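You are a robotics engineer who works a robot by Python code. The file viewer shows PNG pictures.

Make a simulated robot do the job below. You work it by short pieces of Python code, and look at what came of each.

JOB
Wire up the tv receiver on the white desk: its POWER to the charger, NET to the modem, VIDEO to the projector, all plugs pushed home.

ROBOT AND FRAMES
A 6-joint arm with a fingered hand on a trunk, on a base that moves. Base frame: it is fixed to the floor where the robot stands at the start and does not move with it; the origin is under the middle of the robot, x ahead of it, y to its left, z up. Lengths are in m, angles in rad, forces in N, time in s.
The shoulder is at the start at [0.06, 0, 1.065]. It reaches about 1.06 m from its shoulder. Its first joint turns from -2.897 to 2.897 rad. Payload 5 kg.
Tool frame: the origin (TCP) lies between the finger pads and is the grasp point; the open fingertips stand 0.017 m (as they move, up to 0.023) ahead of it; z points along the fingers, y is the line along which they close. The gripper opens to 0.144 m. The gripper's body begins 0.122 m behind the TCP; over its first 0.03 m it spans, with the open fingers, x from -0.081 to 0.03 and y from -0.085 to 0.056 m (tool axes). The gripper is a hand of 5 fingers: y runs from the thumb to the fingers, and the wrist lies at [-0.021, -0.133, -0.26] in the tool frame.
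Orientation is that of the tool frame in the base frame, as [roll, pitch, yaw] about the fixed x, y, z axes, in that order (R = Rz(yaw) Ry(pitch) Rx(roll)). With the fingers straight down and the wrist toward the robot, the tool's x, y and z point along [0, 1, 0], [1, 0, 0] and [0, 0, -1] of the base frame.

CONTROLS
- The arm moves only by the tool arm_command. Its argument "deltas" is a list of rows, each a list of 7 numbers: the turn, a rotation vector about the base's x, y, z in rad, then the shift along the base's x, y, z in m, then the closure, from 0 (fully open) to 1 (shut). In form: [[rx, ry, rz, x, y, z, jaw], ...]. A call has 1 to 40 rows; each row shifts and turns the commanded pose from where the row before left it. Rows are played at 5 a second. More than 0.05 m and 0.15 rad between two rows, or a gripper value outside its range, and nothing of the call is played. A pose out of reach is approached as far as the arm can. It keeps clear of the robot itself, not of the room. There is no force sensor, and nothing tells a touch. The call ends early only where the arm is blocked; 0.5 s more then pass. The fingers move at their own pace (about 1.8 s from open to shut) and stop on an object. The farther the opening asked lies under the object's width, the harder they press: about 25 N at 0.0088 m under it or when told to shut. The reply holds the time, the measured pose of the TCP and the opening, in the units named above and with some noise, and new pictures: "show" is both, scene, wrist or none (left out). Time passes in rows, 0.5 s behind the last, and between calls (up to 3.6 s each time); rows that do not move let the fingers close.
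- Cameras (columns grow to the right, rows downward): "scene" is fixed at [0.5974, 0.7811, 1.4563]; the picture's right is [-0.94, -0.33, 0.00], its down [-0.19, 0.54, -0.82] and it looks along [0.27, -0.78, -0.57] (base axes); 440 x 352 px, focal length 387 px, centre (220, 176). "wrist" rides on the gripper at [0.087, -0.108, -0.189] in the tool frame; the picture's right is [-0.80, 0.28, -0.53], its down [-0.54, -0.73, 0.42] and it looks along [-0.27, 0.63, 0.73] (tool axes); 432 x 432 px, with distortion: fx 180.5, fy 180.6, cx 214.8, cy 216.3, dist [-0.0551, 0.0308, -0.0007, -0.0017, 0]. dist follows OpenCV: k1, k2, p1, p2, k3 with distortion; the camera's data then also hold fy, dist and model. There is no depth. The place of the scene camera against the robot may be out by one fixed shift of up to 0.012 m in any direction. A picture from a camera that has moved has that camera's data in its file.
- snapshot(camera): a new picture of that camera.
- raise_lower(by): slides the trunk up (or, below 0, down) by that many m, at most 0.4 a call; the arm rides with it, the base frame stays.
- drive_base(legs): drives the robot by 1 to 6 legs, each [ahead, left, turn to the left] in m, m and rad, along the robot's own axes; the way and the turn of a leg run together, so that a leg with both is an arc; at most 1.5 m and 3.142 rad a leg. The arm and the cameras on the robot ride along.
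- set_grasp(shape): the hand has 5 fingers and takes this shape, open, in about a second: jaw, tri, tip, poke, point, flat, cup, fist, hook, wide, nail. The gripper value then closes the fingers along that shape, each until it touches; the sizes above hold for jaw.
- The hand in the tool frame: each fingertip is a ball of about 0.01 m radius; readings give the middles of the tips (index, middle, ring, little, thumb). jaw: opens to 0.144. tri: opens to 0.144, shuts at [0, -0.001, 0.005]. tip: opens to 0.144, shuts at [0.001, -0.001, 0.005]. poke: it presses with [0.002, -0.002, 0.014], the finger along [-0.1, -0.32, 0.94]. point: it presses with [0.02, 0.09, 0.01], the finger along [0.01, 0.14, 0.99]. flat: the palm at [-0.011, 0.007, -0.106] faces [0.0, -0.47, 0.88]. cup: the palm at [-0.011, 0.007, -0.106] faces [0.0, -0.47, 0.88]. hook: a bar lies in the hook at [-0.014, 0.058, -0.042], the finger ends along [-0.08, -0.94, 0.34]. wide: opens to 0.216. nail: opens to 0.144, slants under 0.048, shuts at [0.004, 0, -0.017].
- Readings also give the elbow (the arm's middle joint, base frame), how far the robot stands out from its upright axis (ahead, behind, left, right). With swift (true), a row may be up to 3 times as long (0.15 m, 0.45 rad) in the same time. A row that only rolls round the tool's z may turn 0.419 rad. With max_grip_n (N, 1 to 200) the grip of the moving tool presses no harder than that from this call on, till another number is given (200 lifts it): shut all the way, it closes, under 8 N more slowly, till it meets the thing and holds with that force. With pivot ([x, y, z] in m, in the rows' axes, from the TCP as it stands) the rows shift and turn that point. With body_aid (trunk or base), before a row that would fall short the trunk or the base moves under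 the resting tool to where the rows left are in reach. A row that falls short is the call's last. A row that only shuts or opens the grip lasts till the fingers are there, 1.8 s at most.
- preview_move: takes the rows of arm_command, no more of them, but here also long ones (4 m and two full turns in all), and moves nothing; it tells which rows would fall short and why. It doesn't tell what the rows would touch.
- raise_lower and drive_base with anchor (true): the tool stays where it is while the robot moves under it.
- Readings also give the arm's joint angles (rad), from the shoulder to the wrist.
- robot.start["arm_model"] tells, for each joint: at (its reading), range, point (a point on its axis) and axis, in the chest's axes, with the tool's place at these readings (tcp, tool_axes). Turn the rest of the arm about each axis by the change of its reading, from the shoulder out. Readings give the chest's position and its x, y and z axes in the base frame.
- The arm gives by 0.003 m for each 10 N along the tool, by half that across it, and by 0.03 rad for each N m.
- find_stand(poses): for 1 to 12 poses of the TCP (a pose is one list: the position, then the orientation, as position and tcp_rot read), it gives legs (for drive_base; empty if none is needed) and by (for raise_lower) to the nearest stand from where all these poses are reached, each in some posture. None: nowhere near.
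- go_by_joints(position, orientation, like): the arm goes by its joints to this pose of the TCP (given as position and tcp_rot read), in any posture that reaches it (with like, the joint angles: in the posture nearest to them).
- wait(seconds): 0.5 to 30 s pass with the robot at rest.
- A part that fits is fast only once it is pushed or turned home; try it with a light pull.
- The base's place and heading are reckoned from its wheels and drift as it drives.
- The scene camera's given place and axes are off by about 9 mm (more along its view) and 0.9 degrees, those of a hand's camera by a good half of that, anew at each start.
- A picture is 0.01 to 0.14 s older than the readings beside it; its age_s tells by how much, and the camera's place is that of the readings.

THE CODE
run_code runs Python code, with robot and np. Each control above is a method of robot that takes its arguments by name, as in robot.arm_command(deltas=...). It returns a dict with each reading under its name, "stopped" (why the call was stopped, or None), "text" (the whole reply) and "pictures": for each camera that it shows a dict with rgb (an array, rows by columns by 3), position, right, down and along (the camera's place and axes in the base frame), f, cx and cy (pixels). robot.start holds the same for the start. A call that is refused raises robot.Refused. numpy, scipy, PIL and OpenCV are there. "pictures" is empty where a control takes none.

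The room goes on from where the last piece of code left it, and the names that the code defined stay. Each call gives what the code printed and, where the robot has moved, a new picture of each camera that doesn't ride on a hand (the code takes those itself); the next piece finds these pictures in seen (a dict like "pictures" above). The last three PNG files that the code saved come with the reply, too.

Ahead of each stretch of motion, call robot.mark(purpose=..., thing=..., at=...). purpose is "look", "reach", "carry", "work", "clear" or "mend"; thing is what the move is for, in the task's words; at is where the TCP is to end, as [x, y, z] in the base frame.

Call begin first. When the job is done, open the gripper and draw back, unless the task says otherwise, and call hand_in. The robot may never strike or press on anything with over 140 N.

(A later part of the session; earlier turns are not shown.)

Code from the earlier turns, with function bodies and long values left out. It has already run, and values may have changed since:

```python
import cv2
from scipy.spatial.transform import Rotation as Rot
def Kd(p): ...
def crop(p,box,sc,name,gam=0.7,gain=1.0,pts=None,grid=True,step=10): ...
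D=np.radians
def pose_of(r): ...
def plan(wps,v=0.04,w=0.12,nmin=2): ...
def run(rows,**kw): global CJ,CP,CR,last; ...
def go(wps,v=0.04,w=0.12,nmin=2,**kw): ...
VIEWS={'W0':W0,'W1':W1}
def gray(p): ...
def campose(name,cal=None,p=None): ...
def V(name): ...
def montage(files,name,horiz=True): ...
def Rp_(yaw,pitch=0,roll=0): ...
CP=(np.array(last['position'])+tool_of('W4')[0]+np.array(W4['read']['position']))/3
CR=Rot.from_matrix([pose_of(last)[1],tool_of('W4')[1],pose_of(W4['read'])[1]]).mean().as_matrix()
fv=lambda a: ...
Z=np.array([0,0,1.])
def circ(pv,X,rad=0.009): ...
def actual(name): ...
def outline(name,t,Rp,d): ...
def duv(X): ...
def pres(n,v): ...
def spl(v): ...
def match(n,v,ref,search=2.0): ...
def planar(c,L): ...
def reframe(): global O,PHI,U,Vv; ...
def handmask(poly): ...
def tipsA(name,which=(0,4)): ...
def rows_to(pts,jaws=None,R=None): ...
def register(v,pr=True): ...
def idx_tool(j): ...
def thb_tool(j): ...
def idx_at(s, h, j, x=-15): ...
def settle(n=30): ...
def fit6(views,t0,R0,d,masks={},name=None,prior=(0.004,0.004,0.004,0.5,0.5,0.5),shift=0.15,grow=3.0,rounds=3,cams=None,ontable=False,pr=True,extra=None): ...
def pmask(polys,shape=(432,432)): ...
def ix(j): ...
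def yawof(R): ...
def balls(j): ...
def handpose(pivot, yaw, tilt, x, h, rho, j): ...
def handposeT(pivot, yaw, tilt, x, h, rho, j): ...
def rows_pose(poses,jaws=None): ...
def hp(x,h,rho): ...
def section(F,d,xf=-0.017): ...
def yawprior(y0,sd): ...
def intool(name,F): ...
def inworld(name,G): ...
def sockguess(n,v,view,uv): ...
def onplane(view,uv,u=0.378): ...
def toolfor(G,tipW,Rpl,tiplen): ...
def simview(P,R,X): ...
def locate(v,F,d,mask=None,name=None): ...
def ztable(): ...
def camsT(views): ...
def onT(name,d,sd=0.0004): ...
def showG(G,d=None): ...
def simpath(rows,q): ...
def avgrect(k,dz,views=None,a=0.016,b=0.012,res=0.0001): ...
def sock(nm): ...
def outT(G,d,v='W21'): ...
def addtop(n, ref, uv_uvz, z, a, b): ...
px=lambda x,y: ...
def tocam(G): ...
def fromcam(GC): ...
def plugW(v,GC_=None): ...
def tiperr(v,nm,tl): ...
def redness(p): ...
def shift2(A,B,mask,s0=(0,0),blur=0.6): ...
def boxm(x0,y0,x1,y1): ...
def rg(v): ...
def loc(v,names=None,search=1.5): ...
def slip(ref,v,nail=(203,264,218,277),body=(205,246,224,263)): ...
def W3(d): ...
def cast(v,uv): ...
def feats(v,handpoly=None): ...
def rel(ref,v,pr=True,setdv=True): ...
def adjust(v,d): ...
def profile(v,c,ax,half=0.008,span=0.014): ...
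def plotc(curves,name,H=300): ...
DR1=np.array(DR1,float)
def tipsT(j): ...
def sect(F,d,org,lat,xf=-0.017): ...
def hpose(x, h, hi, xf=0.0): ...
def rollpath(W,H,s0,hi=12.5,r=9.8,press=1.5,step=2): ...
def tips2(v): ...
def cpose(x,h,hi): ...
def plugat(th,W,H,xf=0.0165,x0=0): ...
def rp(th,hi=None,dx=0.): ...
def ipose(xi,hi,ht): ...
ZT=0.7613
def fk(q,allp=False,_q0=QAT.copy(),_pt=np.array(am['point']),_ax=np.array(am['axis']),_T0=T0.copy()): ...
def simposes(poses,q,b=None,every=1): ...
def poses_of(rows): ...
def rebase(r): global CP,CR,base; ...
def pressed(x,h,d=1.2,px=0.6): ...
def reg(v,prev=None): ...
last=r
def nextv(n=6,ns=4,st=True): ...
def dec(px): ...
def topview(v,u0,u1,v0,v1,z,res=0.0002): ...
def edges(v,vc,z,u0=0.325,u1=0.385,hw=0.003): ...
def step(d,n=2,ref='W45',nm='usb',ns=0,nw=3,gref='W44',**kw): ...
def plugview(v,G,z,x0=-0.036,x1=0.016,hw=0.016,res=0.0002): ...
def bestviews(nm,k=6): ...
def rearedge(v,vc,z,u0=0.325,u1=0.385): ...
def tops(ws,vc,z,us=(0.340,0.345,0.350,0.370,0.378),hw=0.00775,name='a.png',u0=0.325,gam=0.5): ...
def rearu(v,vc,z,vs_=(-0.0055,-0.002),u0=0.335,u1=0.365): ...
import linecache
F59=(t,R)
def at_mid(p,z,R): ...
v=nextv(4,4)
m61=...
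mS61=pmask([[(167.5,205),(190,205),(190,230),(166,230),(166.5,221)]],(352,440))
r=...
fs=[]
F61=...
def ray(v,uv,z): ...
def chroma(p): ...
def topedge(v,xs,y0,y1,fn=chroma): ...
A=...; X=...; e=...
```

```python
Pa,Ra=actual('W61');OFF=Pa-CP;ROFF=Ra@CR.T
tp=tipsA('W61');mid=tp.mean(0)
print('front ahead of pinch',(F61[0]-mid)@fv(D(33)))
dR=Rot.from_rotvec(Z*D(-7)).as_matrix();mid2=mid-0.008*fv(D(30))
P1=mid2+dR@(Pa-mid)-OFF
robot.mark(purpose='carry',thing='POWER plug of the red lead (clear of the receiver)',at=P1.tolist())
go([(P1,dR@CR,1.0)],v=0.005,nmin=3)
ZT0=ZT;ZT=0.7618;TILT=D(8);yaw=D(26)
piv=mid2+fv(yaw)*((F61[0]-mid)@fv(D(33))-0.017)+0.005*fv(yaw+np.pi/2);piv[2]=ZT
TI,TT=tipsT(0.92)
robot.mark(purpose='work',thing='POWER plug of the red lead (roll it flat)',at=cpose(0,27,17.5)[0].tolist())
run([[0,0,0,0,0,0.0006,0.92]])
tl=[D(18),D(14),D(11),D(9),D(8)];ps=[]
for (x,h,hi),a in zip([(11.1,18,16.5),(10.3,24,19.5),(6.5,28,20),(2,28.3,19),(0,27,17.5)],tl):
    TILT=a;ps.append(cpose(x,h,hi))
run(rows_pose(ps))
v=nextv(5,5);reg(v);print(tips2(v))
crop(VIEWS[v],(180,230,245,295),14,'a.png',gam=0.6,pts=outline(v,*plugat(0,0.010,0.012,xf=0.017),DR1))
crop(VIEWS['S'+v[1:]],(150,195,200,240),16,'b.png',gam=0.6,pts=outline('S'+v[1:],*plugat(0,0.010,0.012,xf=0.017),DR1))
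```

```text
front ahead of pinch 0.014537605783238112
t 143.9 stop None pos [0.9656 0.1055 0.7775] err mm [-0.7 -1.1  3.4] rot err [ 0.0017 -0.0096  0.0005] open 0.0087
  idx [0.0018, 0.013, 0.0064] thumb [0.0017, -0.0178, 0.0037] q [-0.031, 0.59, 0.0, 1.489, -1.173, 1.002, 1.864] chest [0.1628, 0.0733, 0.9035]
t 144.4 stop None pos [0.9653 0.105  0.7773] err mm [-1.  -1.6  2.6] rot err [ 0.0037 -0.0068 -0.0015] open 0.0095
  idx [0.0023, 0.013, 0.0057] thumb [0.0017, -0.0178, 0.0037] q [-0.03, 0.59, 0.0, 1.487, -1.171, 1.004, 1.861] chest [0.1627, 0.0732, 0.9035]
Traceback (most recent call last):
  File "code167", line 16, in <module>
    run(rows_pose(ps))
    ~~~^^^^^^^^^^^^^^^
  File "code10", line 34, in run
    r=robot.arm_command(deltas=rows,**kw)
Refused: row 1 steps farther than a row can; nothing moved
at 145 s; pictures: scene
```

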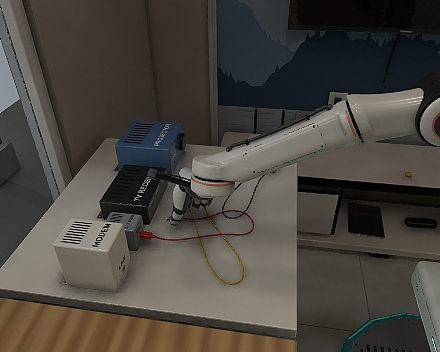

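```python
v=nextv(4,4);reg(v);print(tips2(v),((tipsA(v)-piv)@np.c_[fv(yaw),fv(yaw+np.pi/2),Z]*1000).round(1).tolist(),last['opening'])
r=robot.snapshot(camera='wrist');print(r['fingertips'],r['opening'])
crop(VIEWS[v],(185,235,240,285),16,'a.png',gam=0.6,pts=outline(v,*plugat(0,0.010,0.012,xf=0.017),DR1))
e=topedge(v,range(203,220,2),246,262);X=ray(v,e,0.7758);A=np.polyfit((X-piv)@fv(yaw),(X-piv)@fv(yaw+np.pi/2),1);print(np.degrees(yaw+np.arctan(A[0])),A[1])
```

```text
W62 n 14 rms 0.097 TCP-cmd (u,v,z) [-2.53 -1.74  3.97] rot [ 1.  -5.  -2.1]
[[-2.4, -23.2, 12.3], [1.0, 9.1, 12.4]] [[-0.9, -20.8, 12.8], [2.4, 9.9, 13.4]] 0.0095
Traceback (most recent call last):
  File "code168", line 2, in <module>
    r=robot.snapshot(camera='wrist');print(r['fingertips'],r['opening'])
                                           ~^^^^^^^^^^^^^^
KeyError: 'fingertips'
at 145 s; pictures: none, as the robot has not moved
```

```python
crop(VIEWS[v],(185,235,240,285),16,'a.png',gam=0.6,pts=outline(v,*plugat(0,0.010,0.012,xf=0.017),DR1))
e=topedge(v,range(203,220,2),246,262);X=ray(v,e,0.7758);A=np.polyfit((X-piv)@fv(yaw),(X-piv)@fv(yaw+np.pi/2),1);print(np.degrees(yaw+np.arctan(A[0])),A[1])
print(shift2(gray(VIEWS['W61']),gray(VIEWS[v]),boxm(200,265,218,282)),shift2(gray(VIEWS['W61']),gray(VIEWS[v]),boxm(206,235,222,252)))
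```

```text
28.114620409133288 -0.011117381329736359
(array([-0.37,  0.3 ]), np.float64(0.986)) (array([ 0.27, -0.95]), np.float64(0.995))
at 145 s; pictures: a.png
```

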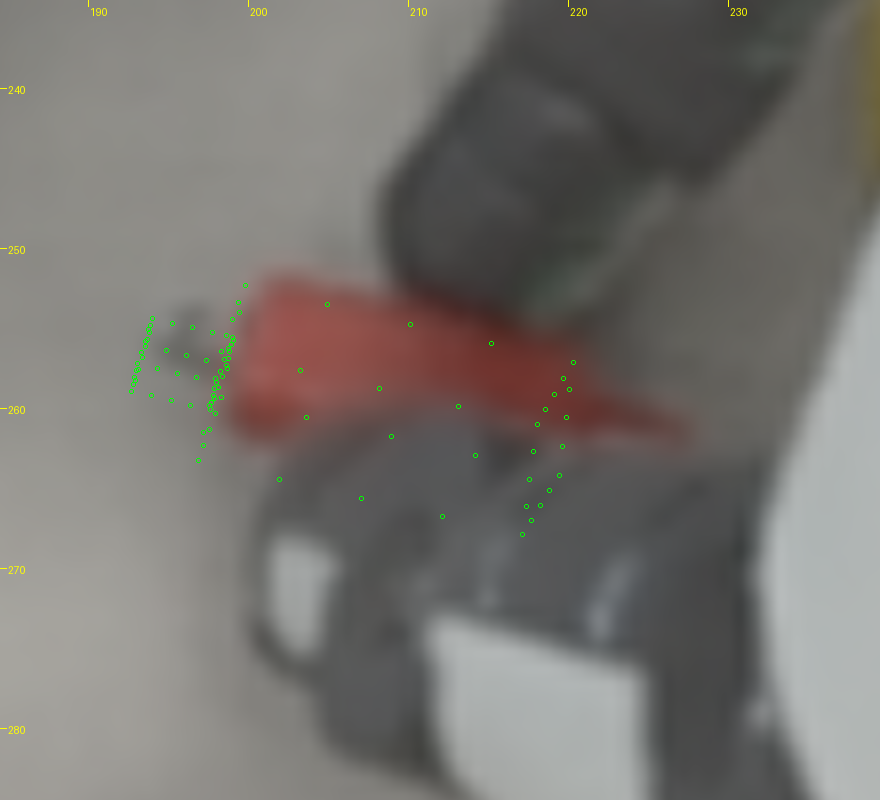

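```python
Pa,Ra=actual('W62');OFF=Pa-CP;ROFF=Ra@CR.T
piv=piv-0.0009*fv(yaw+np.pi/2)-0.0015*fv(yaw);yaw=D(28);yaw_f=yaw
wps=[(CP+Z*0.006+0.0006*fv(yaw+np.pi/2),CR,0.92,0.005)]
for (x,h,hi),a,y in zip([(9.5,25.5,23),(4,28.5,21),(0,27,17.5)],[D(17),D(12),D(8)],[D(21),D(25),D(28)]):
    TILT=a;yaw=y;wps.append((*cpose(x,h,hi),0.92,0.006))
yaw=yaw_f
robot.mark(purpose='work',thing='POWER plug of the red lead (roll it flat)',at=wps[-1][0].tolist())
rows=plan(wps,w=0.09);print(len(rows));run(rows)
v=nextv(5,5);reg(v);print(tips2(v),((tipsA(v)-piv)@np.c_[fv(yaw),fv(yaw+np.pi/2),Z]*1000).round(1).tolist())
crop(VIEWS[v],(180,230,245,295),14,'a.png',gam=0.6,pts=outline(v,*plugat(0,0.010,0.012,xf=0.017),DR1))
crop(VIEWS['S'+v[1:]],(150,195,200,240),16,'b.png',gam=0.6,pts=outline('S'+v[1:],*plugat(0,0.010,0.012,xf=0.017),DR1))
```

```text
7
t 146.4 stop None pos [0.9719 0.0962 0.7866] err mm [-0.5 -1.   2. ] rot err [-0.0003 -0.0012  0.0042] open 0.0108
  idx [0.0012, 0.0159, 0.0058] thumb [0.0001, -0.0174, 0.0046] q [0.108, 0.724, 0.0, 1.122, -0.702, 1.229, 1.009] chest [0.1631, 0.0731, 0.9035]
W63 n 9 rms 0.055 TCP-cmd (u,v,z) [-2.66 -1.32  2.27] rot [-0.7 -0.7  3.7]
[[1.1, -30.6, 15.8], [-0.1, 0.4, 25.3]] [[1.3, -30.9, 15.7], [-0.1, 1.1, 25.0]]
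at 146 s; pictures: scene, a.png, b.png
```

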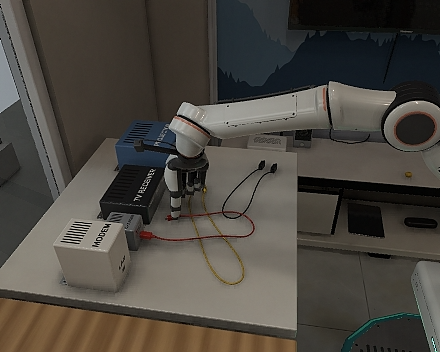

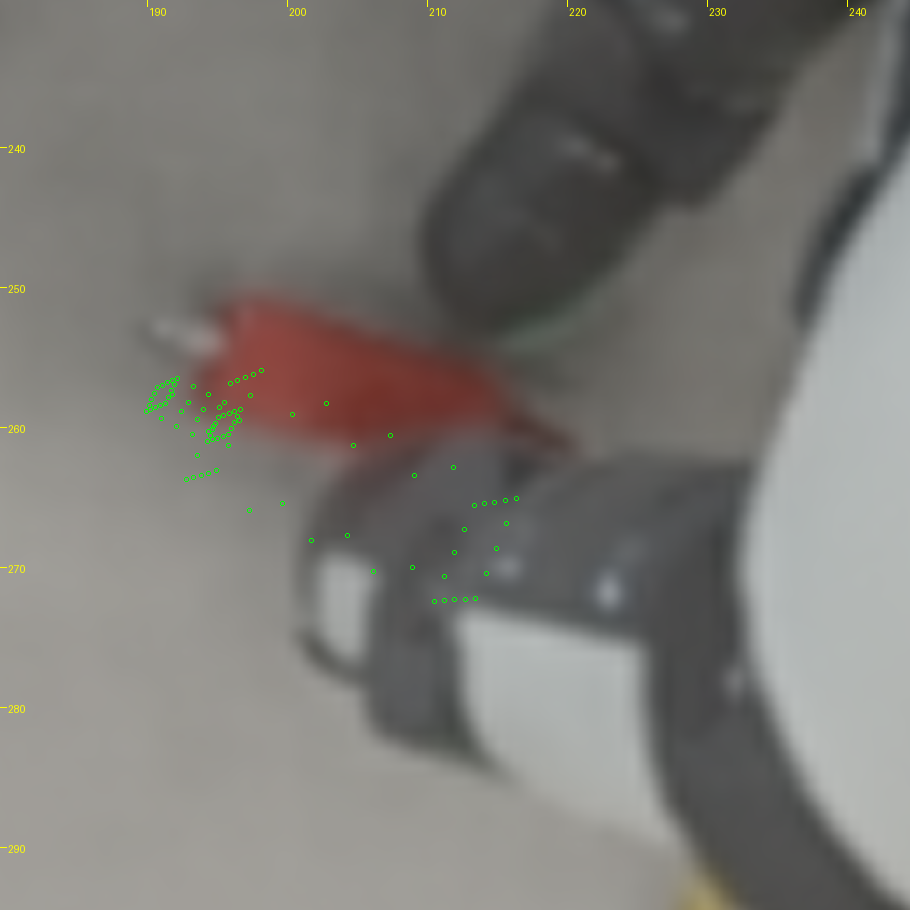

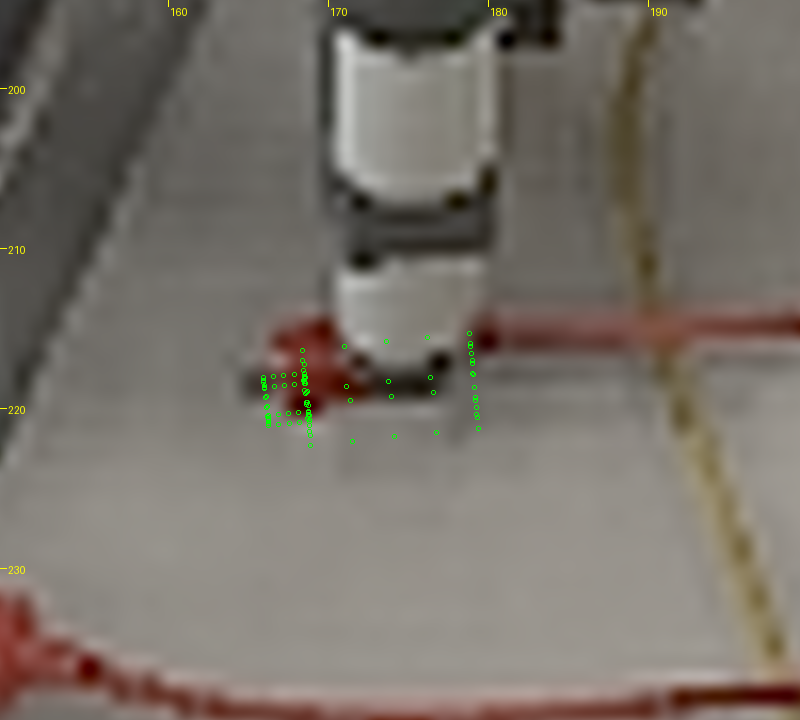

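```python
m63=pmask([[(199.5,290),(200.5,269),(203,264),(208,261.3),(213,260),(217,261),(240,261),(240,300)],[(209,235),(240,235),(240,253),(217,254.3),(212,253.7),(209,250)]])
mS63=pmask([[(170,195),(190,195),(190,214),(179,214),(178.5,219.5),(172,219),(170,215)]],(352,440))
res=[]
for th in (0,-30,-60,-90):
  for dy in (0,8):
    t0=piv+0.019*fv(yaw)-0.012*fv(yaw+np.pi/2)+Z*0.0085
    t,R,c=fit6(['W63','S63'],t0,Rp_(yaw+D(dy),0,-D(th)),DR1,masks={'W63':m63,'S63':mS63},shift=0.1,prior=(0.004,0.004,0.003,0.3,0.05,0.2));res.append((c,t,R))
    print('    ',sect((t,R),DR1,piv,fv(yaw+np.pi/2)).tolist())
c,t,R=min(res,key=lambda a:a[0]);F63=(t,R)
fit6(['W63','S63'],t,R,DR1,masks={'W63':m63,'S63':mS63},shift=0.1,name='f.png',rounds=1);print(duv(campose('W63')[1]))
```

```text
front [0.9861 0.1112 0.7691] roll -6.2 pitch-up -3.1 yaw 31.6 shifts [[0.0, 0.01], [-0.02, -0.02]] cost 136.8 sd mm [0.29 0.32 0.6 ] deg [2.5 1.7 0.8]
     [[-17.2, 2.8], [-7.3, 1.7], [-6.0, 13.7], [-15.9, 14.7]]
front [0.9862 0.1111 0.769 ] roll -6.5 pitch-up -2.6 yaw 32.2 shifts [[0.01, 0.02], [-0.02, -0.03]] cost 135.7 sd mm [0.29 0.32 0.6 ] deg [2.5 1.6 0.8]
     [[-17.5, 2.6], [-7.6, 1.4], [-6.3, 13.3], [-16.2, 14.5]]
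front [0.9854 0.1104 0.7689] roll -6.7 pitch-up 2.2 yaw 32.5 shifts [[-0.02, 0.01], [-0.05, -0.05]] cost 146.5 sd mm [0.18 0.43 0.36] deg [2.  0.9 0.8]
     [[-17.9, 1.0], [-8.0, -0.1], [-6.6, 11.8], [-16.5, 12.9]]
front [0.9862 0.1111 0.7689] roll -6.9 pitch-up -2.7 yaw 32.2 shifts [[-0.0, 0.01], [-0.02, -0.04]] cost 138.4 sd mm [0.29 0.56 0.41] deg [2.4 1.5 1.1]
     [[-17.6, 2.6], [-7.7, 1.4], [-6.2, 13.3], [-16.1, 14.5]]
front [0.9847 0.1109 0.7701] roll 100.7 pitch-up 4.3 yaw 31.7 shifts [[0.06, 0.05], [-0.13, -0.01]] cost 193.6 sd mm [0.18 0.56 0.22] deg [2.2 0.7 1.2]
     [[-4.4, 3.3], [-6.3, 13.1], [-18.1, 10.9], [-16.2, 1.1]]
front [0.9834 0.1099 0.7714] roll 85.0 pitch-up 16.0 yaw 39.5 shifts [[0.08, 0.03], [-0.22, 0.06]] cost 179.9 sd mm [0.29 0.59 0.23] deg [1.9 0.7 1.4]
     [[-8.0, -0.3], [-7.7, 9.2], [-19.4, 10.2], [-19.7, 0.7]]
front [0.9845 0.1111 0.7702] roll 104.3 pitch-up 3.9 yaw 31.4 shifts [[0.07, 0.06], [-0.18, 0.0]] cost 191.0 sd mm [0.18 0.53 0.29] deg [2.  0.8 1. ]
     [[-3.8, 3.9], [-6.3, 13.5], [-17.9, 10.6], [-15.4, 0.9]]
front [0.9831 0.1098 0.7706] roll 100.4 pitch-up 10.9 yaw 34.2 shifts [[0.12, 0.07], [-0.2, 0.04]] cost 183.8 sd mm [0.26 0.61 0.32] deg [2.3 0.9 1.4]
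     [[-5.3, 1.8], [-7.3, 11.4], [-19.0, 9.3], [-17.0, -0.3]]
front [0.9861 0.1111 0.7689] roll -6.4 pitch-up -3.6 yaw 31.8 shifts [[0.01, 0.02], [-0.03, -0.02]] cost 134.6 sd mm [0.28 0.29 0.67] deg [2.6 2.  0.8]
[0.36278418 0.45117496 1.00500384]
at 146 s; pictures: f.png
```

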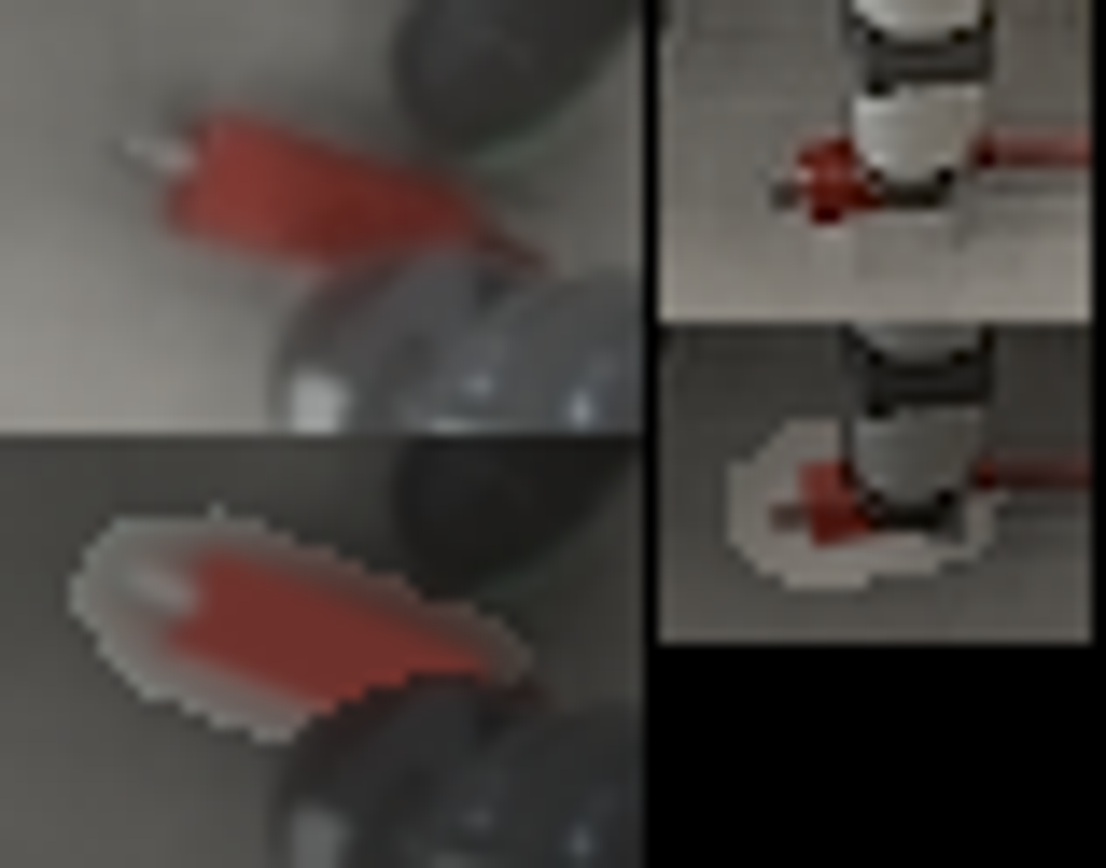

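```python
t,R,c=fit6(['W63','S63'],F63[0],Rp_(D(32)),DR1,masks={'W63':m63,'S63':mS63},shift=0.1,prior=(0.004,0.004,0.003,0.01,0.01,0.2));F63=(t,R);print(duv(t))
yaw=yawof(R);piv=t-0.0175*fv(yaw)+0.005*fv(yaw+np.pi/2);piv[2]=ZT;print(duv(piv));yaw=D(31);TILT=D(8)
Pa,Ra=actual('W63');OFF=Pa-CP;ROFF=Ra@CR.T
TI=np.array([0.0011,0.0158,0.0058]);TT=np.array([0.0001,-0.0172,0.0044]);print(tips2('W63'))
HI=12.6
for s0 in (0,1.5):
    RP=rollpath(10,12,s0,hi=HI,press=1.3);print(RP[::3].round(1))
crop(VIEWS['W63'],(130,130,330,330),5,'a.png',gam=0.6,step=20)
```

```text
front [0.9861 0.1117 0.7696] roll -0.2 pitch-up -0.3 yaw 33.0 shifts [[0.0, 0.01], [0.0, -0.01]] cost 139.8 sd mm [0.24 0.24 0.54] deg [0.6 0.5 0.7]
[0.33786306 0.39317859 0.76957545]
[0.3197761  0.39115081 0.7618    ]
[[-3.3, -24.0, 15.7], [-2.9, 7.7, 25.2]]
[[ 0.   0.   0.  21.8  0.  20.5 14.  12.7]
 [ 6.   1.   1.3 21.8  1.2 20.5 14.  12.6]
 [12.   2.   2.5 21.7  2.5 20.4 13.9 12.2]
 [18.   3.   3.8 21.7  3.8 20.4 13.8 11.5]
 [24.   4.   5.2 21.6  5.1 20.3 13.6 10.4]
 [30.   5.   6.6 21.4  6.4 20.1 13.3  9.3]
 [36.   6.   8.  21.1  7.8 19.9 12.8  8.2]
 [42.   6.9  9.5 20.8  9.2 19.5 12.2  7.2]
 [48.   7.8 11.  20.4 10.7 19.1 11.4  6.3]
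 [54.   8.6 12.6 19.8 12.2 18.6 10.4  5.5]
 [60.   9.4 14.2 19.1 13.7 17.9  9.1  4.8]
 [66.  10.  15.8 18.  15.3 16.8  7.3  4.1]
 [72.  10.  17.4 16.9 16.7 15.8  5.3  3.7]
 [78.  10.  18.9 15.6 18.1 14.6  3.   3.3]
 [84.  10.  20.3 14.1 19.3 13.2  0.4  3. ]
 [90.  10.  21.5 12.4 20.5 11.6 -2.5  2.8]]
[[ 0.   1.5 -1.5 21.8 -1.3 20.5 14.  14.2]
 [ 6.   2.6 -0.3 21.9 -0.1 20.7 14.3 14.1]
 [12.   3.6  1.  22.1  1.1 20.8 14.5 13.6]
 [18.   4.7  2.3 22.2  2.3 20.9 14.7 12.8]
 [24.   5.7  3.6 22.3  3.7 21.  14.8 11.7]
 [30.   6.8  5.  22.3  5.  21.  14.9 10.5]
 [36.   7.8  6.5 22.2  6.4 20.9 14.8  9.3]
 [42.   8.8  8.1 22.1  7.9 20.8 14.5  8.2]
 [48.   9.7  9.7 21.8  9.5 20.5 14.   7.2]
 [54.  10.  11.4 21.4 11.1 20.1 13.2  6.3]
 [60.  10.  13.1 20.7 12.6 19.5 12.1  5.5]
 [66.  10.  14.7 19.9 14.2 18.7 10.6  4.9]
 [72.  10.  16.4 18.8 15.7 17.7  8.7  4.4]
 [78.  10.  17.9 17.6 17.1 16.6  6.5  4. ]
 [84.  10.  19.4 16.1 18.5 15.2  4.   3.7]
 [90.  10.  20.7 14.5 19.7 13.7  1.1  3.6]]
at 146 s; pictures: a.png
```

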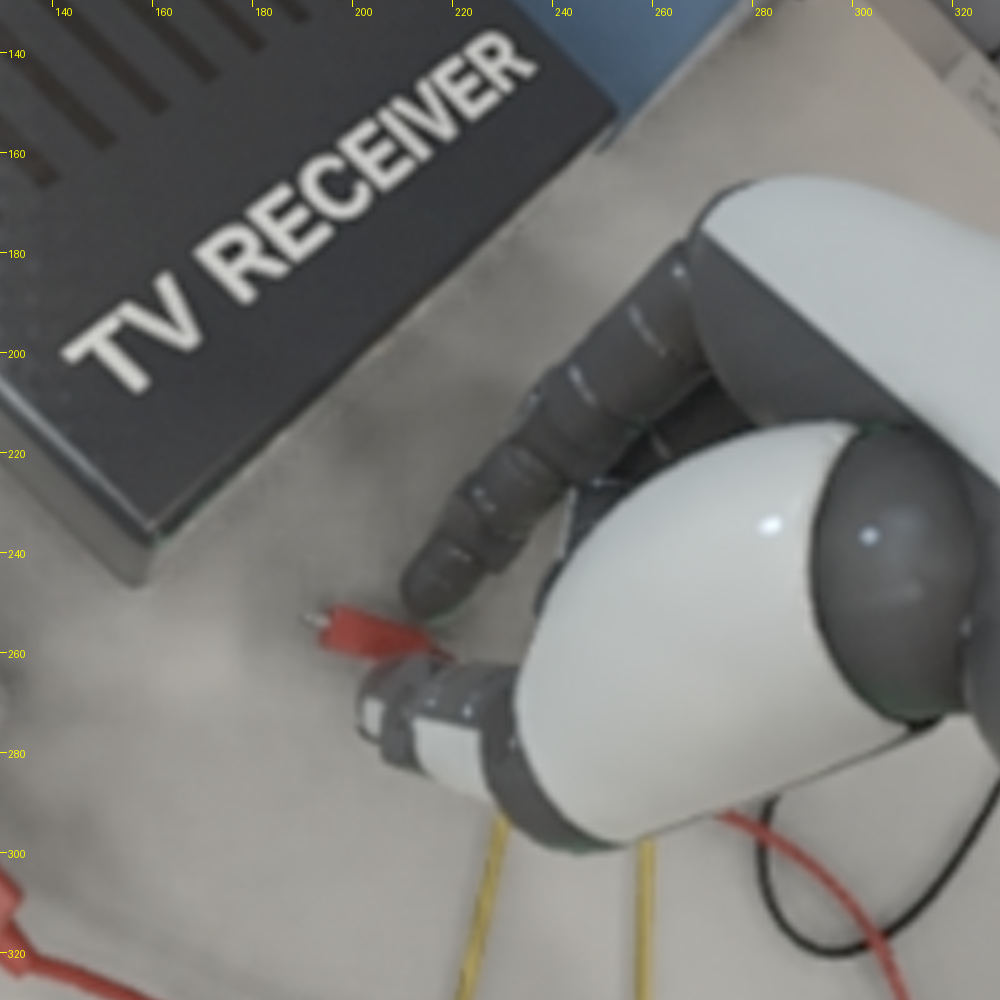

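```python
RP=rollpath(10,12,0.5,hi=HI,press=1.3)
poses=[cpose(3.5,26,16.5),cpose(-0.3,25,15.5),cpose(-0.5,22.5,13.8),cpose(-0.5,20.6,12.8)]+[rp(t) for t in (4,13,23,33,42,50)]
simposes(poses,last['joint angles'],every=4)
robot.mark(purpose='work',thing='POWER plug of the red lead (roll it flat)',at=poses[-1][0].tolist())
run(rows_pose(poses))
v=nextv(4,4);reg(v);print(tips2(v),RP[25].round(1))
print('nail',shift2(gray(VIEWS['W63']),gray(VIEWS[v]),boxm(201,266,218,282)))
F=plugat(50,0.010,0.012,xf=0.0175)
crop(VIEWS[v],(185,238,230,283),18,'a1.png',gam=0.6,step=5,pts=outline(v,*F,DR1))
crop(VIEWS['S'+v[1:]],(152,200,192,240),20,'a2.png',gam=0.6,step=10,pts=outline('S'+v[1:],*F,DR1))
montage(['a1.png','a2.png'],'a.png')
```

```text
[0.327 0.379 0.785] [ 0.12  0.76  0.    1.08 -0.68  1.23  0.95] 0.0
   [0.328 0.376 0.781] [ 0.1   0.75  0.    1.12 -0.73  1.18  1.01] 0.0
   [0.325 0.384 0.781] [ 0.09  0.73  0.    1.15 -0.75  1.16  1.05] 0.0
   [0.324 0.386 0.78 ] [ 0.08  0.72  0.    1.17 -0.77  1.15  1.08] 0.0
t 148.8 stop None pos [0.9731 0.1006 0.7817] err mm [-1.  -1.2  1.4] rot err [ 0.0005 -0.0075 -0.0008] open 0.0125
  idx [0.0012, 0.0159, 0.0058] thumb [-0.0004, -0.0172, 0.0041] q [0.079, 0.696, 0.0, 1.197, -0.771, 1.134, 1.091] chest [0.1631, 0.0732, 0.9035]
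W64 n 11 rms 0.053 TCP-cmd (u,v,z) [-1.67 -2.08  2.17] rot [-1.  -6.7  0.4]
[[1.9, -22.6, 12.6], [0.7, 9.7, 19.3]] [50.   8.7 11.1 20.7 10.8 19.4 12.   6.3]
nail (array([0.52, 0.3 ]), np.float64(0.976))
at 149 s; pictures: scene, a.png
```

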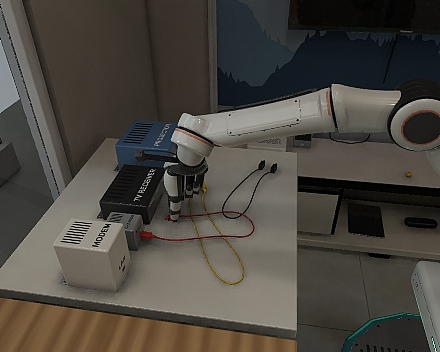

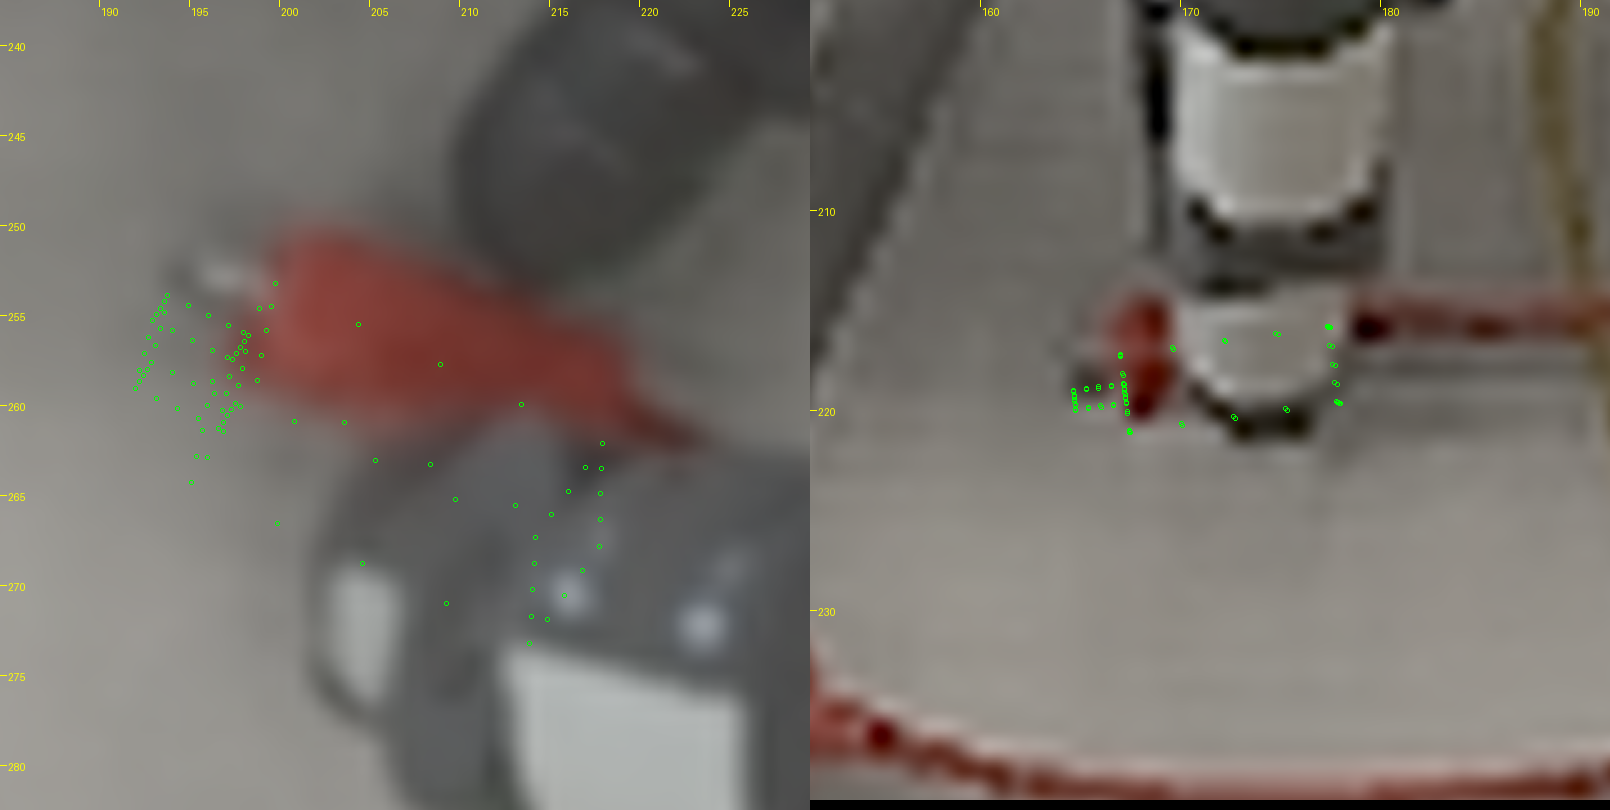

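```python
m64=pmask([[(199.5,290),(201,269),(203.5,264.3),(208,261.3),(213,260),(217,261),(240,261),(240,300)],[(209,235),(240,235),(240,252),(217,253.3),(212,252.7),(209,250)]])
mS64=pmask([[(168.5,195),(190,195),(190,214),(179,214),(179,219),(177,223),(171,223),(170,218),(170,213)]],(352,440))
def multi(v,t0,yaw0,d,masks,ths=(0,25,50,80),name='f.png',pitchp=0.05):
    res=[];vs=list(masks)
    for th in ths:
        t,R,c=fit6(vs,t0,Rp_(yaw0,0,-D(th)),d,masks=masks,shift=0.1,prior=(0.004,0.004,0.003,0.3,pitchp,0.2));res.append((c,t,R))
        print('    ',sect((t,R),d,piv,fv(yaw+np.pi/2)).tolist(),'front ahead',round((t-piv)@fv(yaw)*1000,1))
    c,t,R=min(res,key=lambda a:a[0]);fit6(vs,t,R,d,masks=masks,shift=0.1,name=name,rounds=1,pr=False);return t,R
F64=multi('W64',F63[0]+Z*0.0005,yaw,DR1,{'W64':m64,'S64':mS64})
```

```text
front [0.9861 0.111  0.7693] roll -10.6 pitch-up -0.7 yaw 32.7 shifts [[0.03, 0.01], [-0.04, 0.01]] cost 102.3 sd mm [0.27 0.47 0.77] deg [3.1 1.  0.8]
     [[-11.5, 2.7], [-1.6, 0.8], [0.6, 12.6], [-9.2, 14.5]] front ahead 17.3
front [0.9859 0.1107 0.7688] roll -19.7 pitch-up 3.2 yaw 35.2 shifts [[0.05, 0.02], [-0.07, 0.02]] cost 109.2 sd mm [0.26 0.21 0.81] deg [1.2 1.7 0.7]
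     [[-13.0, 2.1], [-3.6, -1.3], [0.3, 10.0], [-9.1, 13.4]] front ahead 16.9
front [0.9843 0.1091 0.769 ] roll -18.9 pitch-up 7.7 yaw 34.6 shifts [[0.06, 0.0], [-0.15, 0.06]] cost 96.4 sd mm [0.25 0.43 0.75] deg [0.6 1.5 0.7]
     [[-13.3, 0.9], [-3.8, -2.3], [-0.0, 9.0], [-9.5, 12.2]] front ahead 14.8
front [0.9855 0.1116 0.7711] roll -94.7 pitch-up 8.7 yaw 33.4 shifts [[0.06, 0.03], [-0.05, 0.02]] cost 138.7 sd mm [0.27 0.65 0.43] deg [2.9 0.9 1.7]
     [[-10.4, 12.1], [-11.1, 2.3], [0.8, 1.3], [1.6, 11.1]] front ahead 17.1
at 149 s; pictures: f.png
```

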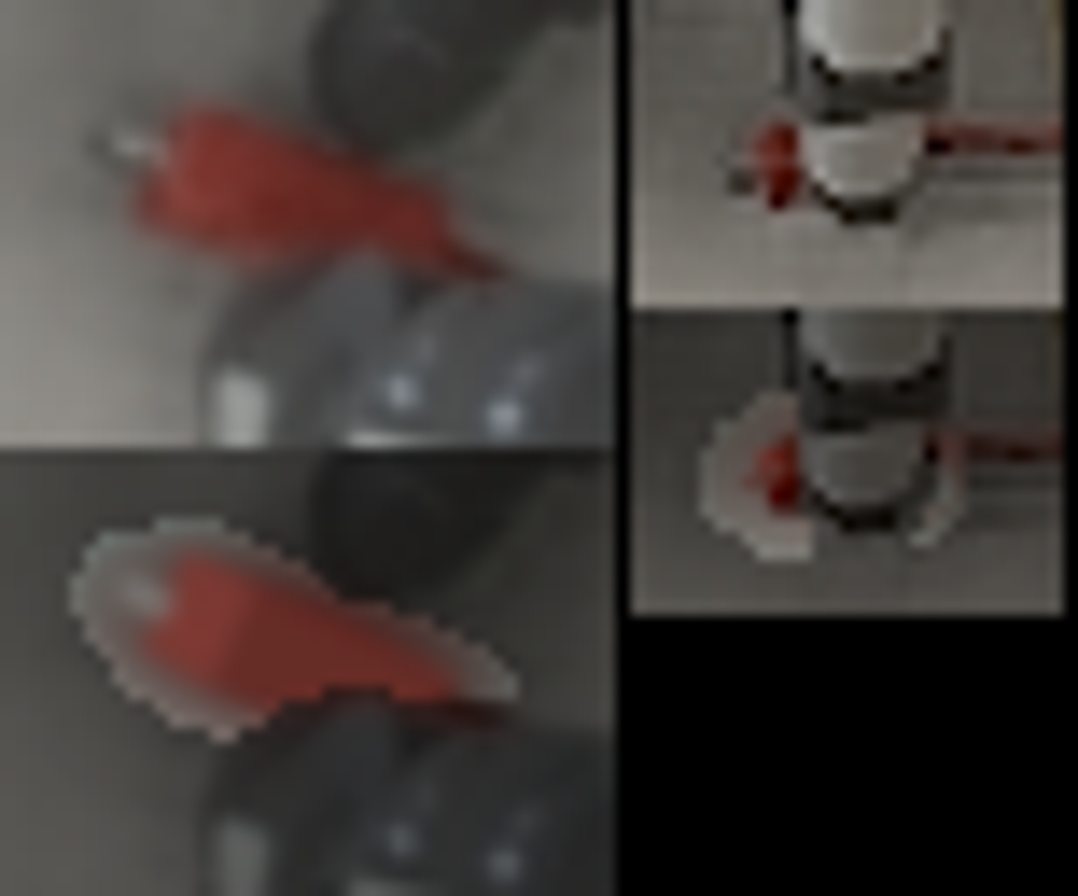

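```python
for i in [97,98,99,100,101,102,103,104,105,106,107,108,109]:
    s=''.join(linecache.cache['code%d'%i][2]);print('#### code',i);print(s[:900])
for w in ['W15','W16','W17','W18','W19']+['W%d'%i for i in range(28,42)]+['W60','W61','W62','W63','W64']:
    try:
        tp=tipsA(w);P,R=actual(w);print(w,'idx',(duv(tp[0])*1000).round(1),'thumb',(duv(tp[1])*1000).round(1),'rollZ %.1f tilt %.1f'%(np.degrees(np.arcsin(-R[2,1])),np.degrees(np.arcsin(R[2,0]))),'dvz %.1f'%((P-pose_of(VIEWS[w]['read'])[0])[2]*1000))
    except Exception as e: print(w,e)
```

```text
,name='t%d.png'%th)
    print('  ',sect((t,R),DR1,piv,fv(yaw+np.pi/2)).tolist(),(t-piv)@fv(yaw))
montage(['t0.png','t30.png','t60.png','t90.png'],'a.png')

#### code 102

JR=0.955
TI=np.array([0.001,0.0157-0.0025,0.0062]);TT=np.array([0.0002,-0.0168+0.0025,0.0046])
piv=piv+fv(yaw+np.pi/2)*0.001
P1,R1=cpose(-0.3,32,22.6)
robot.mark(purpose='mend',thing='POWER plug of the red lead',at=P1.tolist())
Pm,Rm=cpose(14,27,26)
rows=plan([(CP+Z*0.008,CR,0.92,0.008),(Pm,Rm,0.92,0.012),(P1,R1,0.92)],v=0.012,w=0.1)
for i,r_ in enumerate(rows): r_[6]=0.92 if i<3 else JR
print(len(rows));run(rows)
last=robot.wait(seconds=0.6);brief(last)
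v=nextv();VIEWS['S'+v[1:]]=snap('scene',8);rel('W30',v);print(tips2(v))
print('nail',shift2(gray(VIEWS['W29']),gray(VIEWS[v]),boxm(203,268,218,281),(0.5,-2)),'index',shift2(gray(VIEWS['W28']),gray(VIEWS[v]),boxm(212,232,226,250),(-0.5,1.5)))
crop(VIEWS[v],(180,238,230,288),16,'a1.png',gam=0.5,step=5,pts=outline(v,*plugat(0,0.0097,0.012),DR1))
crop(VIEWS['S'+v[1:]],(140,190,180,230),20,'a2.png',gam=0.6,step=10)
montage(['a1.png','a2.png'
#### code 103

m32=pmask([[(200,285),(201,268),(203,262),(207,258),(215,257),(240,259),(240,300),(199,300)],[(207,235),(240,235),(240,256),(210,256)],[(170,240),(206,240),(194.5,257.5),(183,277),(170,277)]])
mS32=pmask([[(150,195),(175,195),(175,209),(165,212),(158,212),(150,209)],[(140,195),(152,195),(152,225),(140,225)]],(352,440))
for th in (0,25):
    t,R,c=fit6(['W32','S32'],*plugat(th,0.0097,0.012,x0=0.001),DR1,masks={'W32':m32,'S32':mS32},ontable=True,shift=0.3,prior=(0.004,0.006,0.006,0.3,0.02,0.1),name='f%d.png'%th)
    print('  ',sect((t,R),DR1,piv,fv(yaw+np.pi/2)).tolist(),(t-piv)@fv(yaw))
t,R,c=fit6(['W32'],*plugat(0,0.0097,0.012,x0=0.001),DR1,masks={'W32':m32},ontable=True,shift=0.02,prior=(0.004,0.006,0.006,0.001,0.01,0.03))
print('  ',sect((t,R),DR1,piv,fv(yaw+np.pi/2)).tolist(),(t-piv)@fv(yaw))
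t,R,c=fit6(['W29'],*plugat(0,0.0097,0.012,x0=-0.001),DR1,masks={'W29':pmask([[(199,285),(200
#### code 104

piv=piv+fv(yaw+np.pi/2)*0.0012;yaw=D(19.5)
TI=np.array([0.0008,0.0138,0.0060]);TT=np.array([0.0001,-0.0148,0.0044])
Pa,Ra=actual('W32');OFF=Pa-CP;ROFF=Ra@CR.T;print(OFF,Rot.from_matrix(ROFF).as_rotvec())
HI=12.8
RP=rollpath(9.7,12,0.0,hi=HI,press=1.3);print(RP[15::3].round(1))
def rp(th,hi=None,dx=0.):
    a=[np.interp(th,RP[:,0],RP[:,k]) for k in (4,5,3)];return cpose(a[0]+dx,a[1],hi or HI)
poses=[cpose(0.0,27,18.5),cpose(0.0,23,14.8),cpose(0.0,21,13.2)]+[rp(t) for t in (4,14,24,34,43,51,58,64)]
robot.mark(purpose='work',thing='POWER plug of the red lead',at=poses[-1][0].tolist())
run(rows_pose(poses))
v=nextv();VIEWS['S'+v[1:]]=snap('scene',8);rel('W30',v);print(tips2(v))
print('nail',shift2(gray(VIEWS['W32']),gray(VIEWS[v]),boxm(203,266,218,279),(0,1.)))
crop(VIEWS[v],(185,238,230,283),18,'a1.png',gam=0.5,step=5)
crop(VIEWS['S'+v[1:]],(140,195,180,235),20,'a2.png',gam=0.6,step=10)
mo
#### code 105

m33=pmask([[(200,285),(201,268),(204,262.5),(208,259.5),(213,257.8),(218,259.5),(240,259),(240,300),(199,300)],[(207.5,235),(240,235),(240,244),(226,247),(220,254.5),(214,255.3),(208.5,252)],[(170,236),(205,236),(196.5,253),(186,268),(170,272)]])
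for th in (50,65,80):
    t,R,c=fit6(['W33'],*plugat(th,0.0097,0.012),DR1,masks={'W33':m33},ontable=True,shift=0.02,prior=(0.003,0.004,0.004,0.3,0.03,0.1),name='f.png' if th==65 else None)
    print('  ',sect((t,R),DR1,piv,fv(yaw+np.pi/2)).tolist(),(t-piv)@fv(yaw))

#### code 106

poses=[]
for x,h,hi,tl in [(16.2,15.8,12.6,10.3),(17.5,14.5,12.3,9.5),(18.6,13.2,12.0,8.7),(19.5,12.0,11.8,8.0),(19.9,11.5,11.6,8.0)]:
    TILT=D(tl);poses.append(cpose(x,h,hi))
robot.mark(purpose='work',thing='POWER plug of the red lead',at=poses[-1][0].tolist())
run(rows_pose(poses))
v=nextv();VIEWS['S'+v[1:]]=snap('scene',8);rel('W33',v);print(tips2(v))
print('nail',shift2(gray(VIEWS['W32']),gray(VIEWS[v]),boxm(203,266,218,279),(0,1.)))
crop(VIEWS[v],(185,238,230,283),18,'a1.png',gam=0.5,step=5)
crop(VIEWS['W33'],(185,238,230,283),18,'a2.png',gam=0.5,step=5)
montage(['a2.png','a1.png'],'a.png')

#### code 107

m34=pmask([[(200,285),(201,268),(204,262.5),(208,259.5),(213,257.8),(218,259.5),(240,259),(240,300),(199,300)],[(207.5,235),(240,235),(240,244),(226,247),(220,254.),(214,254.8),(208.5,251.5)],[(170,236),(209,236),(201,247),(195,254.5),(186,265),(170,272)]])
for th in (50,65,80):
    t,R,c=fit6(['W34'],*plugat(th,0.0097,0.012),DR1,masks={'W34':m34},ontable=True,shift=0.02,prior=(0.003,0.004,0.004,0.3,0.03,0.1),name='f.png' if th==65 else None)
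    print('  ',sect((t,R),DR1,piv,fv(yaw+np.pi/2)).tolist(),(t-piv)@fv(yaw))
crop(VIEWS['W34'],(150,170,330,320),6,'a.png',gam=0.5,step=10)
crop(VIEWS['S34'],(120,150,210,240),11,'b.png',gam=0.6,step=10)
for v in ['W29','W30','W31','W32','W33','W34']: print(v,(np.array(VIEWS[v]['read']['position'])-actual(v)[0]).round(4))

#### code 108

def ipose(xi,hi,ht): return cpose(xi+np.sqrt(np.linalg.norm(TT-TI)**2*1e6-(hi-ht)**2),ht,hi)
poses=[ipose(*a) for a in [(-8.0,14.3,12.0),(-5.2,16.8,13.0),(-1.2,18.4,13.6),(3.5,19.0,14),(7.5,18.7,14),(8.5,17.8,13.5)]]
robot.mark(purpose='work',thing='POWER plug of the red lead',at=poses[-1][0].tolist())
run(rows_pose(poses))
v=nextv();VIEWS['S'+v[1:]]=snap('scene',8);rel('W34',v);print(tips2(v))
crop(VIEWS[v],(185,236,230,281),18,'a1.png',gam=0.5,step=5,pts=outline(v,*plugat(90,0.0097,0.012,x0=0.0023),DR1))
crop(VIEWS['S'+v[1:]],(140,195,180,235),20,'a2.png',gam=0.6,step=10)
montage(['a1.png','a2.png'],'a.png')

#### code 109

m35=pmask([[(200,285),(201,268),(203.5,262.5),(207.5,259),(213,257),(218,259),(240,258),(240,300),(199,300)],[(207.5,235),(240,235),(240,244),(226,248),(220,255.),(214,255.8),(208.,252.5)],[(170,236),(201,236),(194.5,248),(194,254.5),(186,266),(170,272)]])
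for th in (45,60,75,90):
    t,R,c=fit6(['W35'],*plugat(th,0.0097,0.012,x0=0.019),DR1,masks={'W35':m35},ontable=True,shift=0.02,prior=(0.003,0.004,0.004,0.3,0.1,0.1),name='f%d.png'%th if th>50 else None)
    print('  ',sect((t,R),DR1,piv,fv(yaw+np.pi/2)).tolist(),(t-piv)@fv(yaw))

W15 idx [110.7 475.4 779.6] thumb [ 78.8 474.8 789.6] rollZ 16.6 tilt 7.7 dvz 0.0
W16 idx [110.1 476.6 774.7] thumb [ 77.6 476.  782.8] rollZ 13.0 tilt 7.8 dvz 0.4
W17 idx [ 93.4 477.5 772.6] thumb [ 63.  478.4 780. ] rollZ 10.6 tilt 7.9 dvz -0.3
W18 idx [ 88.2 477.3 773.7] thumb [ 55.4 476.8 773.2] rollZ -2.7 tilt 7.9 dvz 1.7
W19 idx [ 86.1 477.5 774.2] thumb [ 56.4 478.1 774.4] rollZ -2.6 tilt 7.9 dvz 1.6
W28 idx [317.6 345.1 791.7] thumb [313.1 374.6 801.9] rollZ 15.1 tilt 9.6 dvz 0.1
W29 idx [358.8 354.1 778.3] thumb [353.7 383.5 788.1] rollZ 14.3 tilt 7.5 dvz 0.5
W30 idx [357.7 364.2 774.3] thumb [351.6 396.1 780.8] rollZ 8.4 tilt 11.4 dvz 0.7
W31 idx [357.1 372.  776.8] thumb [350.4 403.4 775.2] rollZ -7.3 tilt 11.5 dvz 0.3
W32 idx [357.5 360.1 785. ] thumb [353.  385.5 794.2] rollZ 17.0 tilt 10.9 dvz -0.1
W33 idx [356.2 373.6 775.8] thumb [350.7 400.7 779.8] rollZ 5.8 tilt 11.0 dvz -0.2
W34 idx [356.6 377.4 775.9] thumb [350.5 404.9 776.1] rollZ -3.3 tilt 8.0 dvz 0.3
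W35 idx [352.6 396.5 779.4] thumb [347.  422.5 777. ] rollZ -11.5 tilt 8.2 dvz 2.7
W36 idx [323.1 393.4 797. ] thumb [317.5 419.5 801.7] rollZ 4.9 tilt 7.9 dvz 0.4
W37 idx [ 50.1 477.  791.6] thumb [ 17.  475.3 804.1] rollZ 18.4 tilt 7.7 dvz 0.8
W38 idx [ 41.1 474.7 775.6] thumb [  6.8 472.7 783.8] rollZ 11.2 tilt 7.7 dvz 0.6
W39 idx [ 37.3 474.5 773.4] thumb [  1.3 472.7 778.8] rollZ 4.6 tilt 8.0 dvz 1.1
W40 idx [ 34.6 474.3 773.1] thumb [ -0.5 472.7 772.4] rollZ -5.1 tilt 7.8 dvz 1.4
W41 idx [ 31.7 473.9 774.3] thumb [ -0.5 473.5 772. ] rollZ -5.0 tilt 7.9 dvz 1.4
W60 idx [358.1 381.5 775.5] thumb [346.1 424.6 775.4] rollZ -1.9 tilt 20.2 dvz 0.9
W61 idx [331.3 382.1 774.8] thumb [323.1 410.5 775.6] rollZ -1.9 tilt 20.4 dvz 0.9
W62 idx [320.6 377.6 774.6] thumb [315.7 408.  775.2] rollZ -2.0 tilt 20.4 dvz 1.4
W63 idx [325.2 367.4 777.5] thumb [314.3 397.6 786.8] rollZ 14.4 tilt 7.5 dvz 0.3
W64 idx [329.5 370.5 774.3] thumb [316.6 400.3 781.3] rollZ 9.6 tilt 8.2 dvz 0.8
at 149 s; pictures: none, as the robot has not moved
```

```python
t,R,c=fit6(['W64'],F63[0],Rp_(D(33)),DR1,masks={'W64':m64},shift=0.02,prior=(0.004,0.004,0.0001,0.001,0.001,0.2));F64=(t,R)
t2,R2_,c=fit6(['W63'],F63[0],Rp_(D(33)),DR1,masks={'W63':m63},shift=0.02,prior=(0.004,0.004,0.0001,0.001,0.001,0.2))
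print(sect(F64,DR1,piv,fv(yaw+np.pi/2)).tolist(),sect((t2,R2_),DR1,piv,fv(yaw+np.pi/2)).tolist())
yaw=D(32);piv=t-0.017*fv(yawof(R))+0.005*fv(yawof(R)+np.pi/2);piv[2]=ZT
Pa,Ra=actual('W64');OFF=Pa-CP;ROFF=Ra@CR.T;print(tips2('W64'))
RP=rollpath(10,12,1.5,hi=HI,press=2.3)
poses=[cpose(9,23.5,15.5),cpose(4,26,17),cpose(-1.3,25.5,16.5),cpose(-1.6,22.5,14.2),cpose(-1.5,20,13),cpose(-1.3,19.5,12.7)]+[rp(t) for t in (6,15,22)]
robot.mark(purpose='mend',thing='POWER plug of the red lead (roll it flat)',at=poses[-1][0].tolist())
run(rows_pose(poses))
v=nextv(4,4);reg(v);print(tips2(v),RP[11].round(1))
print('nail',shift2(gray(VIEWS['W63']),gray(VIEWS[v]),boxm(201,266,218,282)))
F=plugat(22,0.010,0.012,xf=0.017)
crop(VIEWS[v],(185,238,230,283),18,'a1.png',gam=0.6,step=5,pts=outline(v,*F,DR1))
crop(VIEWS['S'+v[1:]],(152,200,192,240),20,'a2.png',gam=0.6,step=10,pts=outline('S'+v[1:],*F,DR1))
montage(['a1.png','a2.png'],'a.png')
```

```text
front [0.9855 0.1114 0.7696] roll -0.0 pitch-up 0.0 yaw 31.8 shifts [[0.0, 0.0]] cost 103.4 sd mm [0.18 0.19 0.1 ] deg [0.1 0.1 0.8]
front [0.9861 0.1116 0.7696] roll -0.0 pitch-up -0.0 yaw 31.6 shifts [[0.0, 0.0]] cost 117.3 sd mm [0.25 0.16 0.1 ] deg [0.1 0.1 0.7]
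[[-9.5, 1.8], [0.5, 1.8], [0.5, 13.8], [-9.5, 13.8]] [[-9.6, 1.8], [0.4, 1.8], [0.4, 13.8], [-9.6, 13.8]]
[[1.6, -23.1, 12.6], [1.0, 9.2, 19.3]]
t 151.1 stop None pos [0.9751 0.0939 0.7834] err mm [-1.6 -2.5  2.8] rot err [-0.006  -0.0068  0.0022] open 0.0106
  idx [0.0012, 0.0159, 0.0058] thumb [-0.0002, -0.0185, 0.0055] q [0.093, 0.71, 0.0, 1.169, -0.745, 1.145, 1.031] chest [0.163, 0.0731, 0.9035]
W65 n 11 rms 0.055 TCP-cmd (u,v,z) [-1.84 -1.58  3.49] rot [-5.2 -5.4  1. ]
[[1.2, -28.4, 14.0], [0.0, 3.8, 21.2]] [22.   5.4  3.2 22.2  3.3 19.9 14.8 12.1]
nail (array([-0.02,  0.35]), np.float64(0.982))
at 151 s; pictures: scene, a.png
```

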